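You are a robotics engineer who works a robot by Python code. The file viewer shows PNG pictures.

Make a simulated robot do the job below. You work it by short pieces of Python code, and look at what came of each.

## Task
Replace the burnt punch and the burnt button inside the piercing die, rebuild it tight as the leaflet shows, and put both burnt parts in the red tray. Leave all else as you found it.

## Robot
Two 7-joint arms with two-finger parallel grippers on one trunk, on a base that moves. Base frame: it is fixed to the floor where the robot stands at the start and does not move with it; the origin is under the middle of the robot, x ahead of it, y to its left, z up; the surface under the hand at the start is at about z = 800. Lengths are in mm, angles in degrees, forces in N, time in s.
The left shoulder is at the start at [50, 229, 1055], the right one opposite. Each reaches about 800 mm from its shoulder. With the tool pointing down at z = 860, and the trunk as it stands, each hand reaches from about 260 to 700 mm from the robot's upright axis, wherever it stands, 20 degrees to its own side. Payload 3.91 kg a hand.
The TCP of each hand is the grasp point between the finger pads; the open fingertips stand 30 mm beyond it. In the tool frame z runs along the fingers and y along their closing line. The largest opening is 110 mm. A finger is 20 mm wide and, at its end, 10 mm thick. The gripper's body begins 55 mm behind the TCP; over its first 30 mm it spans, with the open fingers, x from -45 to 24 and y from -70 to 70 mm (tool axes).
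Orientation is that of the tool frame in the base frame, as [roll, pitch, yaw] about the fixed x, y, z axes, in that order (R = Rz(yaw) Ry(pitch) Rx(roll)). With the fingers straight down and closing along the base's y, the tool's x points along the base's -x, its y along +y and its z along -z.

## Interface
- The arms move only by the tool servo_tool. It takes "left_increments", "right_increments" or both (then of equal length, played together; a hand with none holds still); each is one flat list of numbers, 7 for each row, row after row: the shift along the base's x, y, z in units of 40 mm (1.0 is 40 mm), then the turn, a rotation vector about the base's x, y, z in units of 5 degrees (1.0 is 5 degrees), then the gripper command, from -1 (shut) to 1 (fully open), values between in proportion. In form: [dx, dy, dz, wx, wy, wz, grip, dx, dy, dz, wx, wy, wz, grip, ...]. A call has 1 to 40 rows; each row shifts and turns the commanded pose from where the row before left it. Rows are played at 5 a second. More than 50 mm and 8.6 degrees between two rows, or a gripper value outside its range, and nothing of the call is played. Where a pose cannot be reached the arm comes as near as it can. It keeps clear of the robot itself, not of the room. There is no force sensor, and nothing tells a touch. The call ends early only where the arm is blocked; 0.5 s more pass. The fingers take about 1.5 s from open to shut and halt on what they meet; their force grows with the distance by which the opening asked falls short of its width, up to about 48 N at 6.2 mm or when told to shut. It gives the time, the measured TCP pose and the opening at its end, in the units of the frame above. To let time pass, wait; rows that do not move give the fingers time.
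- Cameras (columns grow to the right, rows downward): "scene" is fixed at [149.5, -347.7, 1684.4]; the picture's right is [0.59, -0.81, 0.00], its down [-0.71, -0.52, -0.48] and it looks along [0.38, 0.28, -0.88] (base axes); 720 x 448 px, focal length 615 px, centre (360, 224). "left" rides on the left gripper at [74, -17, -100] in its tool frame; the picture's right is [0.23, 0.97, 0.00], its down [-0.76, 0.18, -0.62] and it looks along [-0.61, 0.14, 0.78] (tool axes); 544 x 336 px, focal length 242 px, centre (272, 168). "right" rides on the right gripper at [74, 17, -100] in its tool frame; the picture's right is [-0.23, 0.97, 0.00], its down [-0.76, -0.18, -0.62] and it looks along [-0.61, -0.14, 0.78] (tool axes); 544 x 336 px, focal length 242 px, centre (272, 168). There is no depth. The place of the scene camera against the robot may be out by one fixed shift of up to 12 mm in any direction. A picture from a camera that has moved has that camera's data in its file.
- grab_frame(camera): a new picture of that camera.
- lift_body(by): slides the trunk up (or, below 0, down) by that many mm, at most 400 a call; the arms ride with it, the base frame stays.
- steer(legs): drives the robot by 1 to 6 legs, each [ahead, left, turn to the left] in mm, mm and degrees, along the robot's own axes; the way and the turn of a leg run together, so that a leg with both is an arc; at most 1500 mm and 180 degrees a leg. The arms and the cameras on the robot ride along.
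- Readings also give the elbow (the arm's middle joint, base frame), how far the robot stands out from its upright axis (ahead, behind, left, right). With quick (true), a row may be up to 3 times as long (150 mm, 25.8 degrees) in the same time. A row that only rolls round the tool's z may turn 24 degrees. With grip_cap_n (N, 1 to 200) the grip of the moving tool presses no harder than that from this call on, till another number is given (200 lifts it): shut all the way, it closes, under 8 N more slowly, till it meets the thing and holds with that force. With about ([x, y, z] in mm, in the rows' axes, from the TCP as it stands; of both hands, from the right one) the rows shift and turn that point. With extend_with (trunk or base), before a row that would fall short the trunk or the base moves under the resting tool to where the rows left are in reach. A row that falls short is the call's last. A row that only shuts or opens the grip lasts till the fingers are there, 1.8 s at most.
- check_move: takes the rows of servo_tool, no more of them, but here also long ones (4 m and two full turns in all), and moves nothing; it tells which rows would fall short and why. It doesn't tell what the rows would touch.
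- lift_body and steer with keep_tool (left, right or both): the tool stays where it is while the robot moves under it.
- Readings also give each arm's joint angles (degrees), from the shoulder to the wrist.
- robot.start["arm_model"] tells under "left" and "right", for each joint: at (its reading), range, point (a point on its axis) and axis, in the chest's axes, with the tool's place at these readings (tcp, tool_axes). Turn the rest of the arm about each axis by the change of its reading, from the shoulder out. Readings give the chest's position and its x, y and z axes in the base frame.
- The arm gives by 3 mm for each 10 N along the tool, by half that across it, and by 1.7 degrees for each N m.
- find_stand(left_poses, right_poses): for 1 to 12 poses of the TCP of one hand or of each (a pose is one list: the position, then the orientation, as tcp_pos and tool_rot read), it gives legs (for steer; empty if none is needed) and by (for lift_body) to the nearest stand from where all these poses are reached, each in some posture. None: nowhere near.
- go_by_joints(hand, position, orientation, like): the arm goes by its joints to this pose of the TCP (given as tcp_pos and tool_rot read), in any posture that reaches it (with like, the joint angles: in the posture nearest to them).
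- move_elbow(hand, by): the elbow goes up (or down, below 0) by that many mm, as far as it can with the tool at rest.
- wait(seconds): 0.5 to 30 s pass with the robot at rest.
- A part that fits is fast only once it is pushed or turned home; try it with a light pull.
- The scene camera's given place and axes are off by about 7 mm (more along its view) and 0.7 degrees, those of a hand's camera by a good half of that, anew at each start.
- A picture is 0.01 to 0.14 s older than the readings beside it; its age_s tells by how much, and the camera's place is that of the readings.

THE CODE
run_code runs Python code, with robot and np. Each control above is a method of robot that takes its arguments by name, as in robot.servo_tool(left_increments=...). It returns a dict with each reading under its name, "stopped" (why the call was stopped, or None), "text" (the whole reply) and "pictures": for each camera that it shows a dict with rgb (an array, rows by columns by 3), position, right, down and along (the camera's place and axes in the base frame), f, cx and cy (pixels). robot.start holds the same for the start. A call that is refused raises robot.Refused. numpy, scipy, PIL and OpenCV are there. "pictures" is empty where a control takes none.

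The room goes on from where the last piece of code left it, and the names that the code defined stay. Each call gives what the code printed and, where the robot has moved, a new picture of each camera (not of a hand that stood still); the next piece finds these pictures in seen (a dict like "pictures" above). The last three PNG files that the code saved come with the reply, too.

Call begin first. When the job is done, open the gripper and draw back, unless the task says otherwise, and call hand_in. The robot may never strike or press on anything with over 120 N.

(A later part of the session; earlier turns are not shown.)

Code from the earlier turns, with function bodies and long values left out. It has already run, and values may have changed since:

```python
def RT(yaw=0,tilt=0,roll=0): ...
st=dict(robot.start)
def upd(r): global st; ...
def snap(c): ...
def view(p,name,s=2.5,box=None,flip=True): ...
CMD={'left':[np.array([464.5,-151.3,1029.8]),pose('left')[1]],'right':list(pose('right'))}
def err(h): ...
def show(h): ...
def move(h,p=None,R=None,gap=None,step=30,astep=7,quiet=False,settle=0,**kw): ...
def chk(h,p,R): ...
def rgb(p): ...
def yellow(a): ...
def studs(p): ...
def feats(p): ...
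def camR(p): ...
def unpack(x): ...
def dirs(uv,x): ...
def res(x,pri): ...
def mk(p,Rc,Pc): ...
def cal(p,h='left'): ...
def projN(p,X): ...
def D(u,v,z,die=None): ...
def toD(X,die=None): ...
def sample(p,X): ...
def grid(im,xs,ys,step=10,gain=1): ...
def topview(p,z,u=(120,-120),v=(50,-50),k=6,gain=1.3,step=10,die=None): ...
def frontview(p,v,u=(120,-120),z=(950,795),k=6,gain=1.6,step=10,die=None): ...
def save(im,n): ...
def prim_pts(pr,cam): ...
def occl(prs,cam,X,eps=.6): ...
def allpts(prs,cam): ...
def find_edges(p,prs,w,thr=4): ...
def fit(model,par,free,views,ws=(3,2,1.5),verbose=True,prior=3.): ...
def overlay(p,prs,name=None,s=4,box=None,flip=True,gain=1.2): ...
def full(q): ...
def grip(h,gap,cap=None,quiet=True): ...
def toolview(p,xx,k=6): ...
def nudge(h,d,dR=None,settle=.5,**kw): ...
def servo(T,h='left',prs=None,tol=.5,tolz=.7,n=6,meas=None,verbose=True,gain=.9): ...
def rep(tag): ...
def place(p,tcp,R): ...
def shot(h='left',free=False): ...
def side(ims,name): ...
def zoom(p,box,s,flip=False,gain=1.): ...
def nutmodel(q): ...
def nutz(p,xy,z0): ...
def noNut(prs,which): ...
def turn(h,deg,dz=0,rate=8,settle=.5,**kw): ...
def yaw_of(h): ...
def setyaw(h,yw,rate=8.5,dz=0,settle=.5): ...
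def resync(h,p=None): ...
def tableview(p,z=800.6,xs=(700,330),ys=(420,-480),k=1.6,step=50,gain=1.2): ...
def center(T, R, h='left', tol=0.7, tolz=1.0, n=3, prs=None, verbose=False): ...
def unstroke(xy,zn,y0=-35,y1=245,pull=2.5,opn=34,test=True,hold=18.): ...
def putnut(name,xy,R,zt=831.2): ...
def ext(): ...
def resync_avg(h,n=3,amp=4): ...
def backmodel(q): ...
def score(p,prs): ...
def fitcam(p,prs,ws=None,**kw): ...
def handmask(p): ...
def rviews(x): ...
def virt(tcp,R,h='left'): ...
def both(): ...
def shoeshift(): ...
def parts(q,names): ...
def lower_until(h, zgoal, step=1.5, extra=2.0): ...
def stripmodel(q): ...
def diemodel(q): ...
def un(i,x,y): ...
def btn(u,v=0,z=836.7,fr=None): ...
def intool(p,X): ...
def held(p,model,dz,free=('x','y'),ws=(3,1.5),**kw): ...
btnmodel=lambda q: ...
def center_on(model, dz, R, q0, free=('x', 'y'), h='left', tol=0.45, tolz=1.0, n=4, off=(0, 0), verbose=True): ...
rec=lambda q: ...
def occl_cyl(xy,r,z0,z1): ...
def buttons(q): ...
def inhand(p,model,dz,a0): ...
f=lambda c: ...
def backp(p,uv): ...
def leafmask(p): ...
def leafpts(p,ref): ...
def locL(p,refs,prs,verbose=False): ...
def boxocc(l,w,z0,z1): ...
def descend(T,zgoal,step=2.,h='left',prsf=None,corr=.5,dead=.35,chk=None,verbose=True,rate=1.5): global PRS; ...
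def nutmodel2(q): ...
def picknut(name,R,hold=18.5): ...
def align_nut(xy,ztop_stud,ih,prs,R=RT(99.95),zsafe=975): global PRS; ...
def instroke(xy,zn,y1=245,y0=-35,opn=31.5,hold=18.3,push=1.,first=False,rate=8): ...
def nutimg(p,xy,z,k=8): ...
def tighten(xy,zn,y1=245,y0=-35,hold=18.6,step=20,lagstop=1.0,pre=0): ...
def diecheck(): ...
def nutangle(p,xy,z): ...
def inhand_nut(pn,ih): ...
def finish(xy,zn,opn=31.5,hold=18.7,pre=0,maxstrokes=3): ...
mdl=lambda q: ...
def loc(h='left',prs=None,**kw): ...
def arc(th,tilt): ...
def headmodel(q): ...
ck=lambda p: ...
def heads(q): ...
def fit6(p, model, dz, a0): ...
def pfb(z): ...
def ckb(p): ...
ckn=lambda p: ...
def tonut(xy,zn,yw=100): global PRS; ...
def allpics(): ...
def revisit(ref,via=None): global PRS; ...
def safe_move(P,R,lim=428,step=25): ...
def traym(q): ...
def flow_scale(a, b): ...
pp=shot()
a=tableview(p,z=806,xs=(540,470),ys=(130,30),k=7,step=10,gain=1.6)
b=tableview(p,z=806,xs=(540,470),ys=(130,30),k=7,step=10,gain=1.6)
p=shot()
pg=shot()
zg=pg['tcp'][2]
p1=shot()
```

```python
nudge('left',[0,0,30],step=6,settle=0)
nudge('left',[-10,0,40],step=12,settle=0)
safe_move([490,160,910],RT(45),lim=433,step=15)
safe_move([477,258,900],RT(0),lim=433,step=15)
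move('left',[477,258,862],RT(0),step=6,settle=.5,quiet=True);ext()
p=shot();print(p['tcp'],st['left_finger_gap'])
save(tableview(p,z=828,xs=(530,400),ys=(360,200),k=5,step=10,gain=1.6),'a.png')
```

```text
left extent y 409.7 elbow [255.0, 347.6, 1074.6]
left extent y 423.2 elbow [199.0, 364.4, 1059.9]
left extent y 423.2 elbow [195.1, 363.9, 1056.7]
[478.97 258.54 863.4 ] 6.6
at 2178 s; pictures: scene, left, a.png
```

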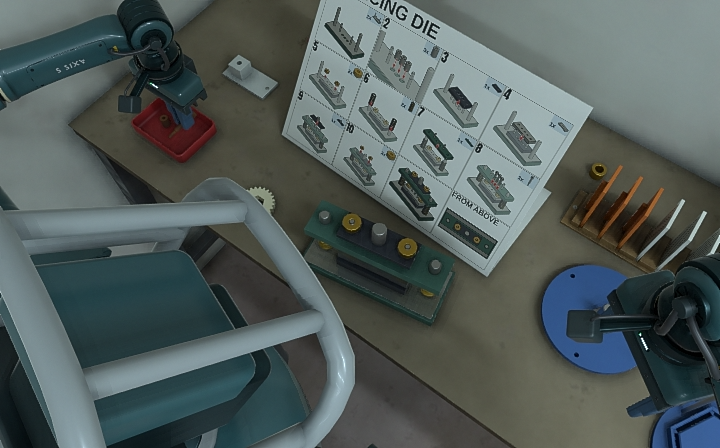

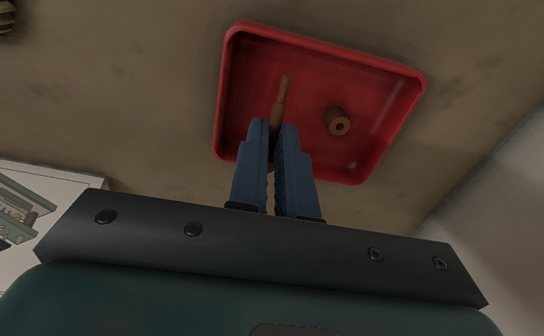

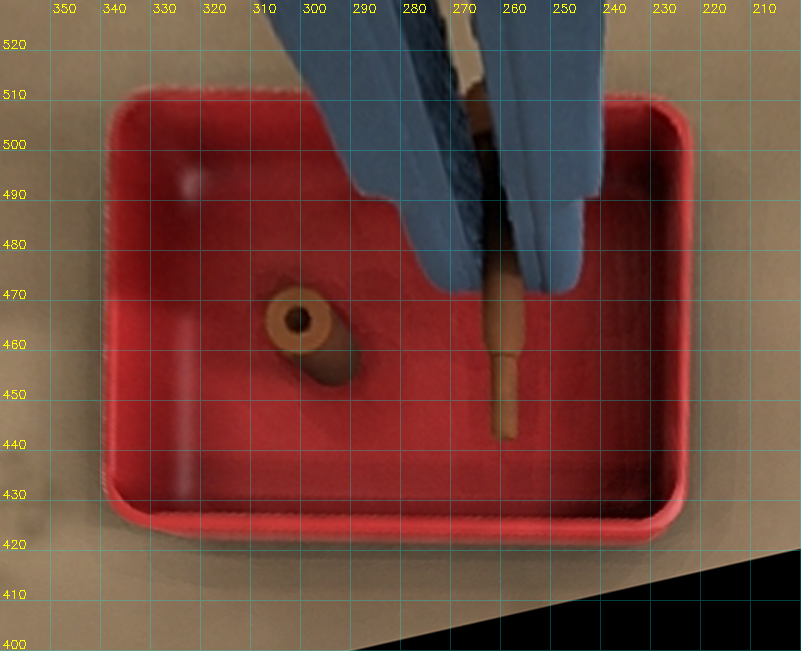

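```python
nudge('left',[-4,0,-6],step=3)
p=shot();print(p['tcp'])
nudge('left',[475-p['tcp'][0],0,841-p['tcp'][2]],step=4);ext()
prev=shot();print(prev['tcp'],CMD['left'][0]);z0=prev['tcp'][2];c0=CMD['left'][0][2]
for i in range(5):
    nudge('left',[0,0,-1.2],step=1.2);p=shot()
    lag=(p['tcp'][2]-z0)-(CMD['left'][0][2]-c0)
    print(round(CMD['left'][0][2],1),np.round(p['tcp'],1),round(lag,1),flow_scale(prev,p));prev=p
    if lag>1.4 or p['tcp'][2]<836.3: break
view(p,'a.png',s=4,box=(150,20,400,230))
```

```text
[474.07 257.53 857.45]
left extent y 424.2 elbow [194.2, 368.9, 1054.3]
[475.44 258.9  840.15] [473.93 258.   839.55]
838.3 [476.3 258.9 838.6] -0.4 [0.41 0.89]
837.1 [475.9 259.2 838.1] 0.4 [0.11 0.78]
835.9 [475.7 259.1 836.9] 0.3 [-0.29  0.54]
834.7 [475.2 258.7 835.5] 0.2 [0.21 0.53]
at 2186 s; pictures: scene, left, a.png
```

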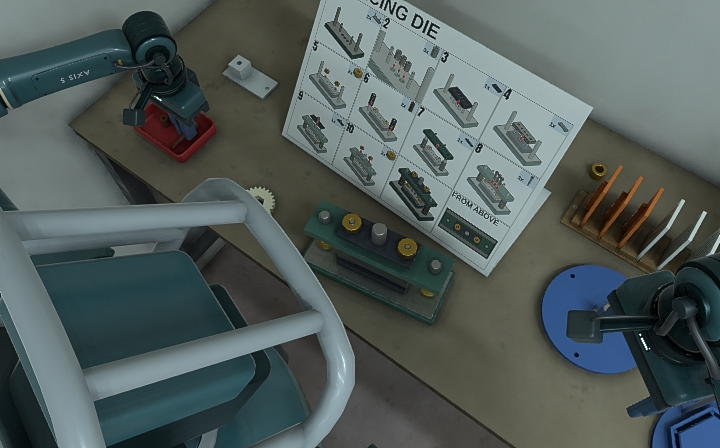

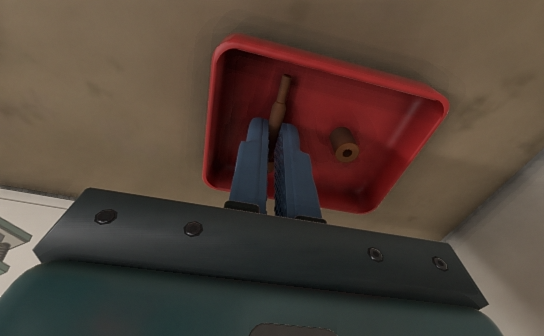

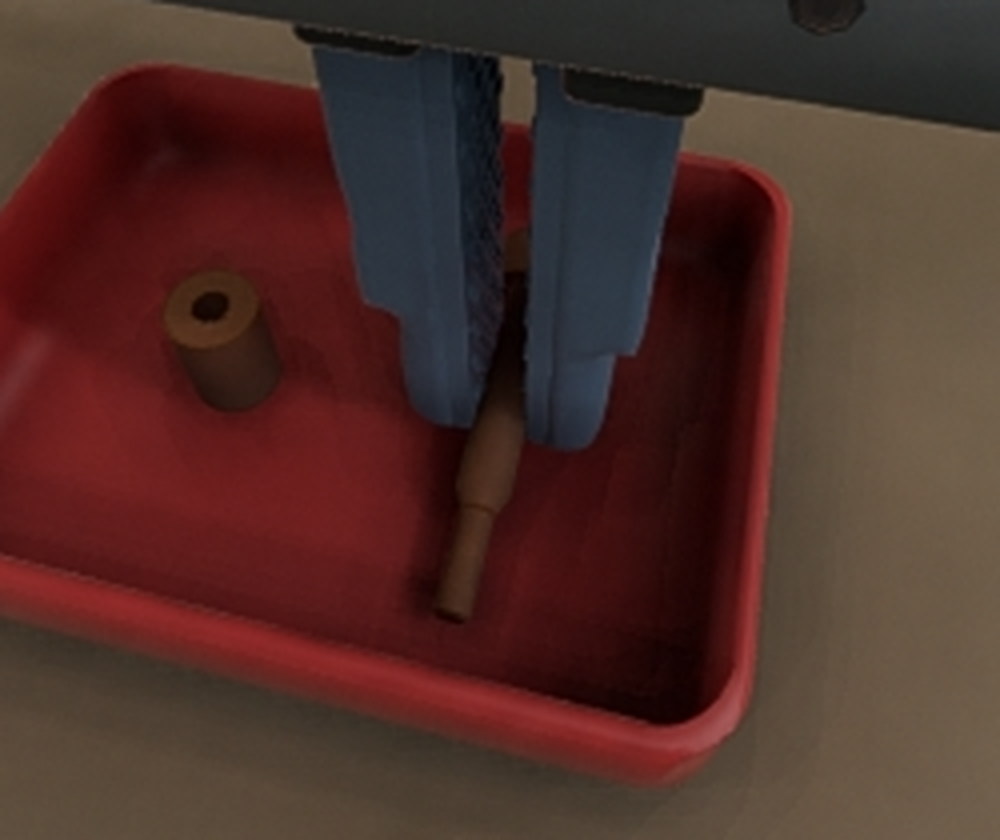

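```python
grip('left',14);upd(robot.wait(seconds=.5))
grip('left',22);upd(robot.wait(seconds=.7))
nudge('left',[0,0,30],step=4,settle=0)
safe_move([490,265,930],RT(0),lim=433,step=15)
grip('left',80,cap=200)
upd(robot.wait(seconds=1.5));p=shot()
view(p,'a.png',s=4,box=(150,0,400,200))
```

```text
left extent y 420.0 elbow [208.8, 363.8, 1070.9]
at 2195 s; pictures: scene, left, a.png
```

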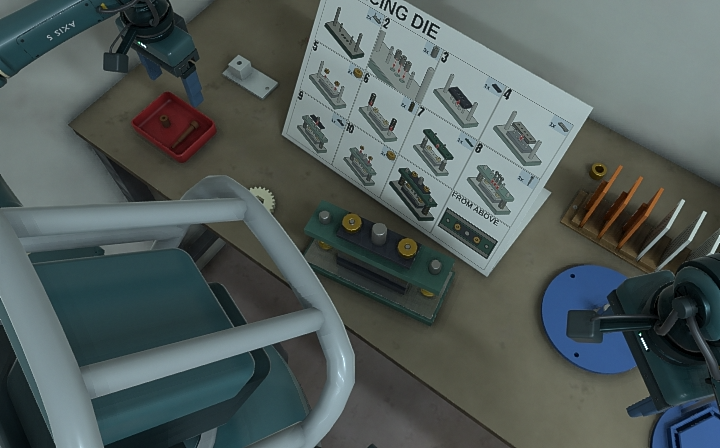

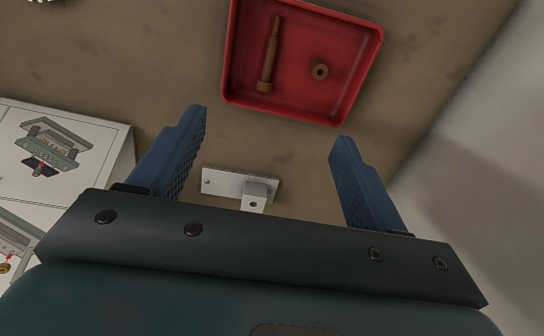

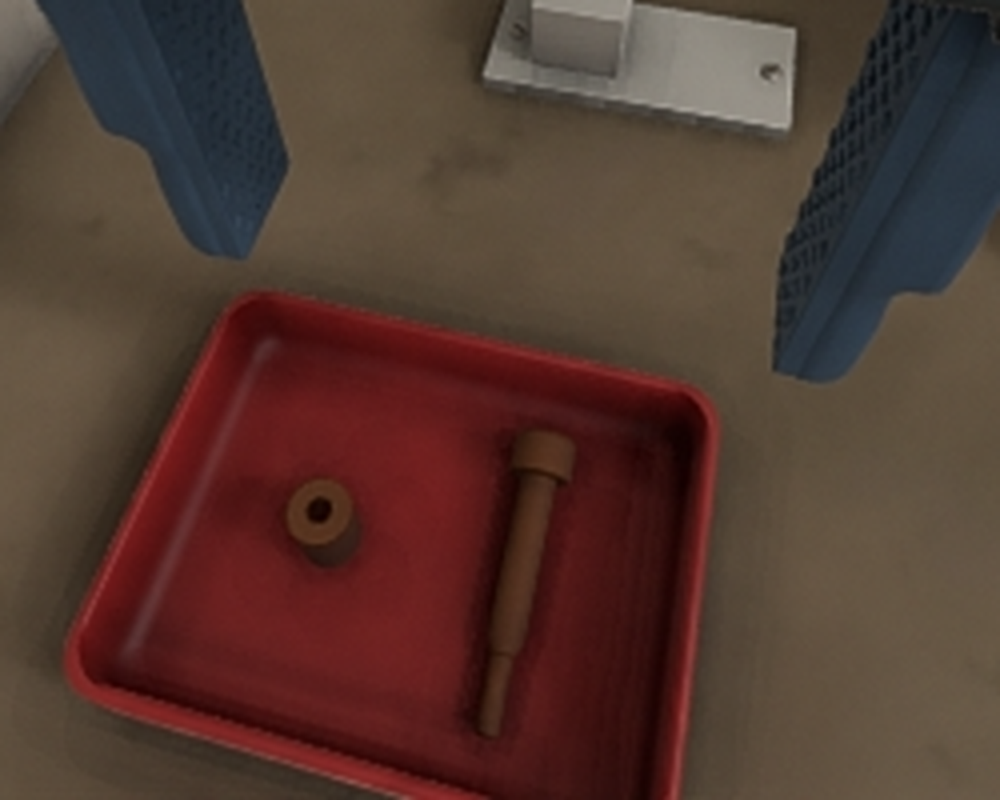

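```python
safe_move([490,240,1020],RT(0),lim=433,step=20)
safe_move([440,120,1080],RT(0),lim=433,step=20)
grip('left',110);grip('right',110,cap=200)
upd(robot.wait(seconds=3))
s1=snap('scene');s0=robot.start['pictures']['scene']
save(np.vstack([zoom(s0,(40,0,720,448),1.7,False,1.3),zoom(s1,(40,0,720,448),1.7,False,1.3)]),'a.png')
print(diecheck());show('left');show('right')
```

```text
left extent y 411.7 elbow [241.5, 352.3, 1082.5]
left extent y 391.0 elbow [265.2, 326.0, 1143.3]
[0.33 0.24]
left cmd [ 440.  120. 1080.] err [ 2.2 -0.3  1.2] [ 0.1  0.1 -0.1] gap 110.0 q [122.9, 62.7, -87.4, 110.7, -63.0, 113.6, -126.4] t 2204.9
right cmd [ 440. -470. 1060.] err [ 0.4 -1.3 -2. ] [-0.08  0.06 -0.2 ] gap 110.1 q [116.3, 67.2, -82.7, 113.5, -66.5, 114.1, -87.5] t 2204.9
at 2205 s; pictures: scene, right, left, a.png
```

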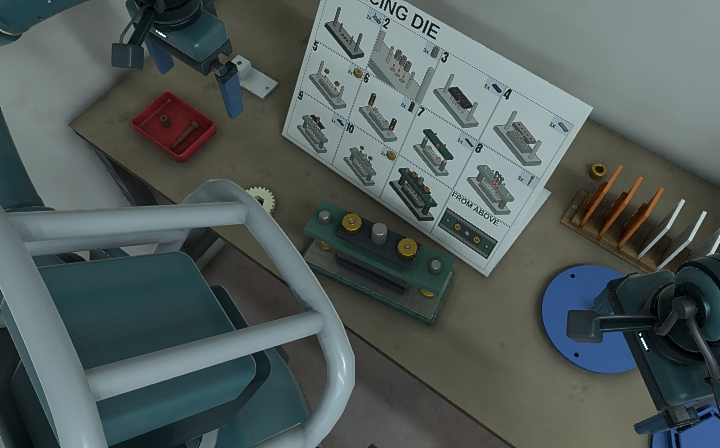

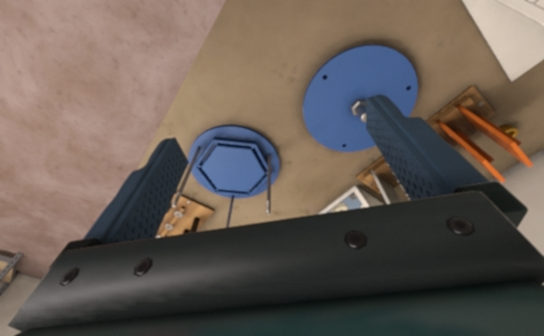

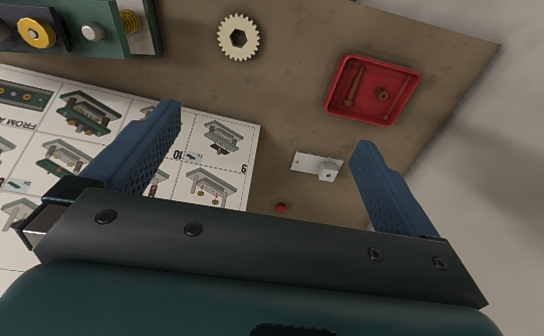

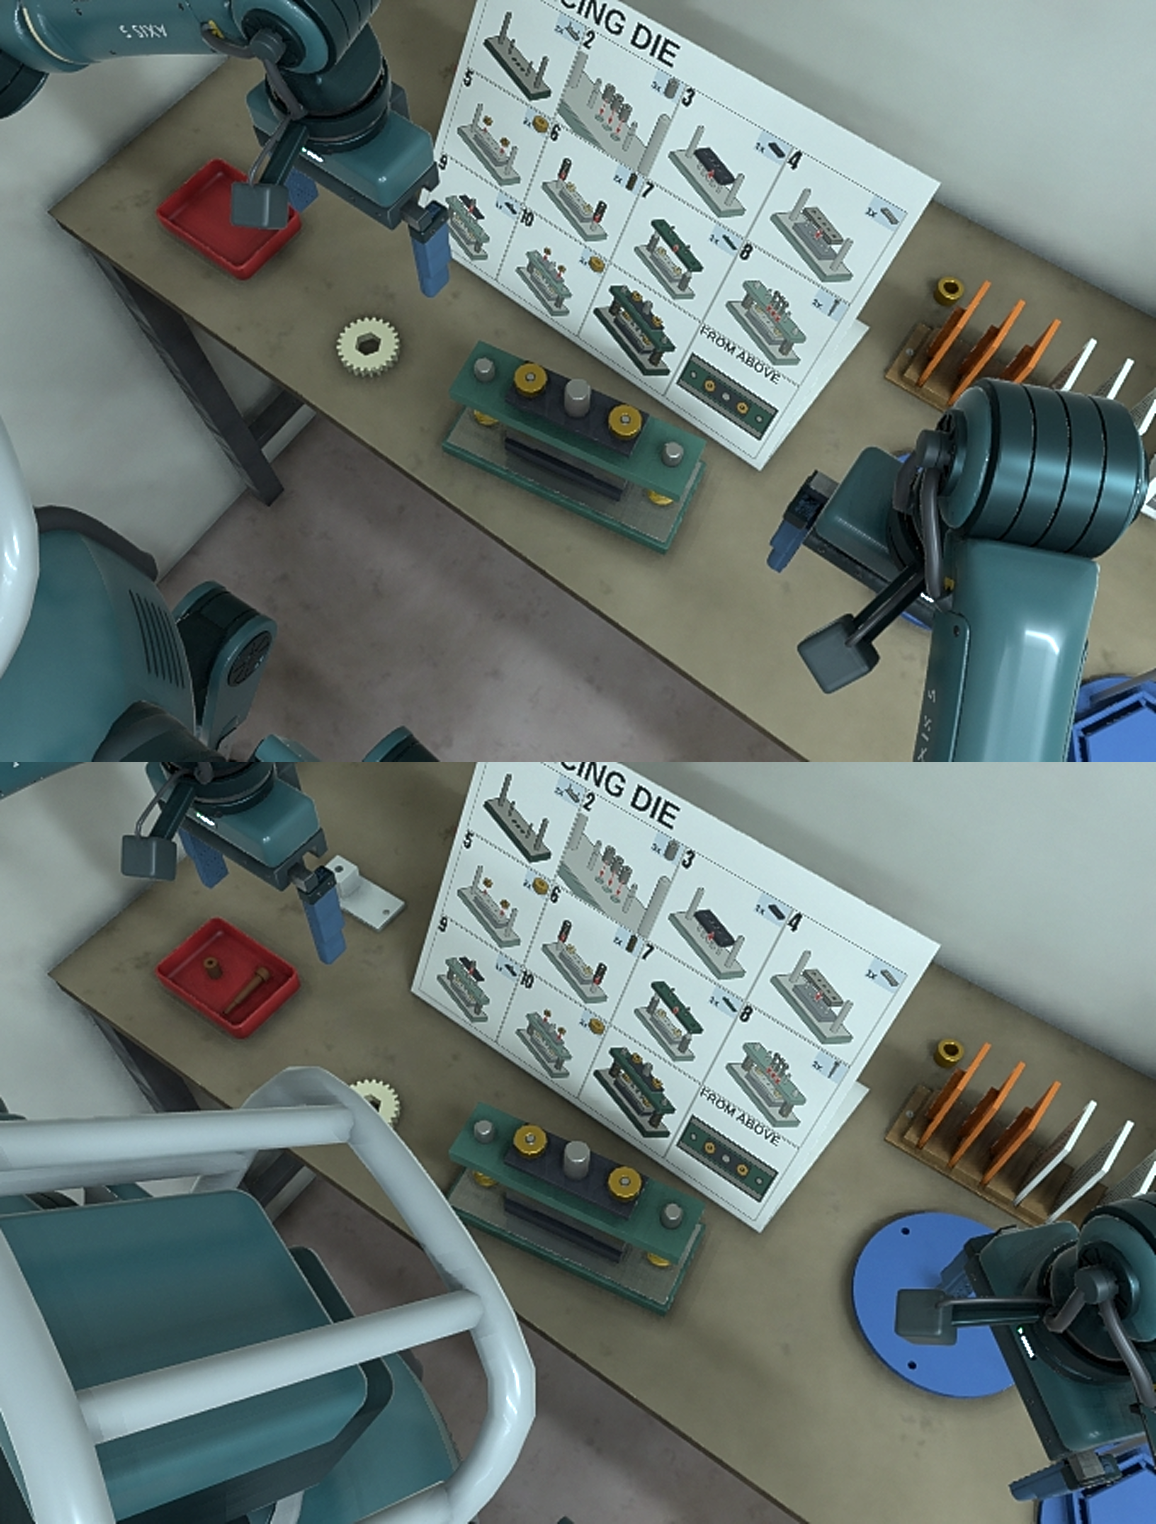

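Request:
hand_in()

```text
Handed in.
```

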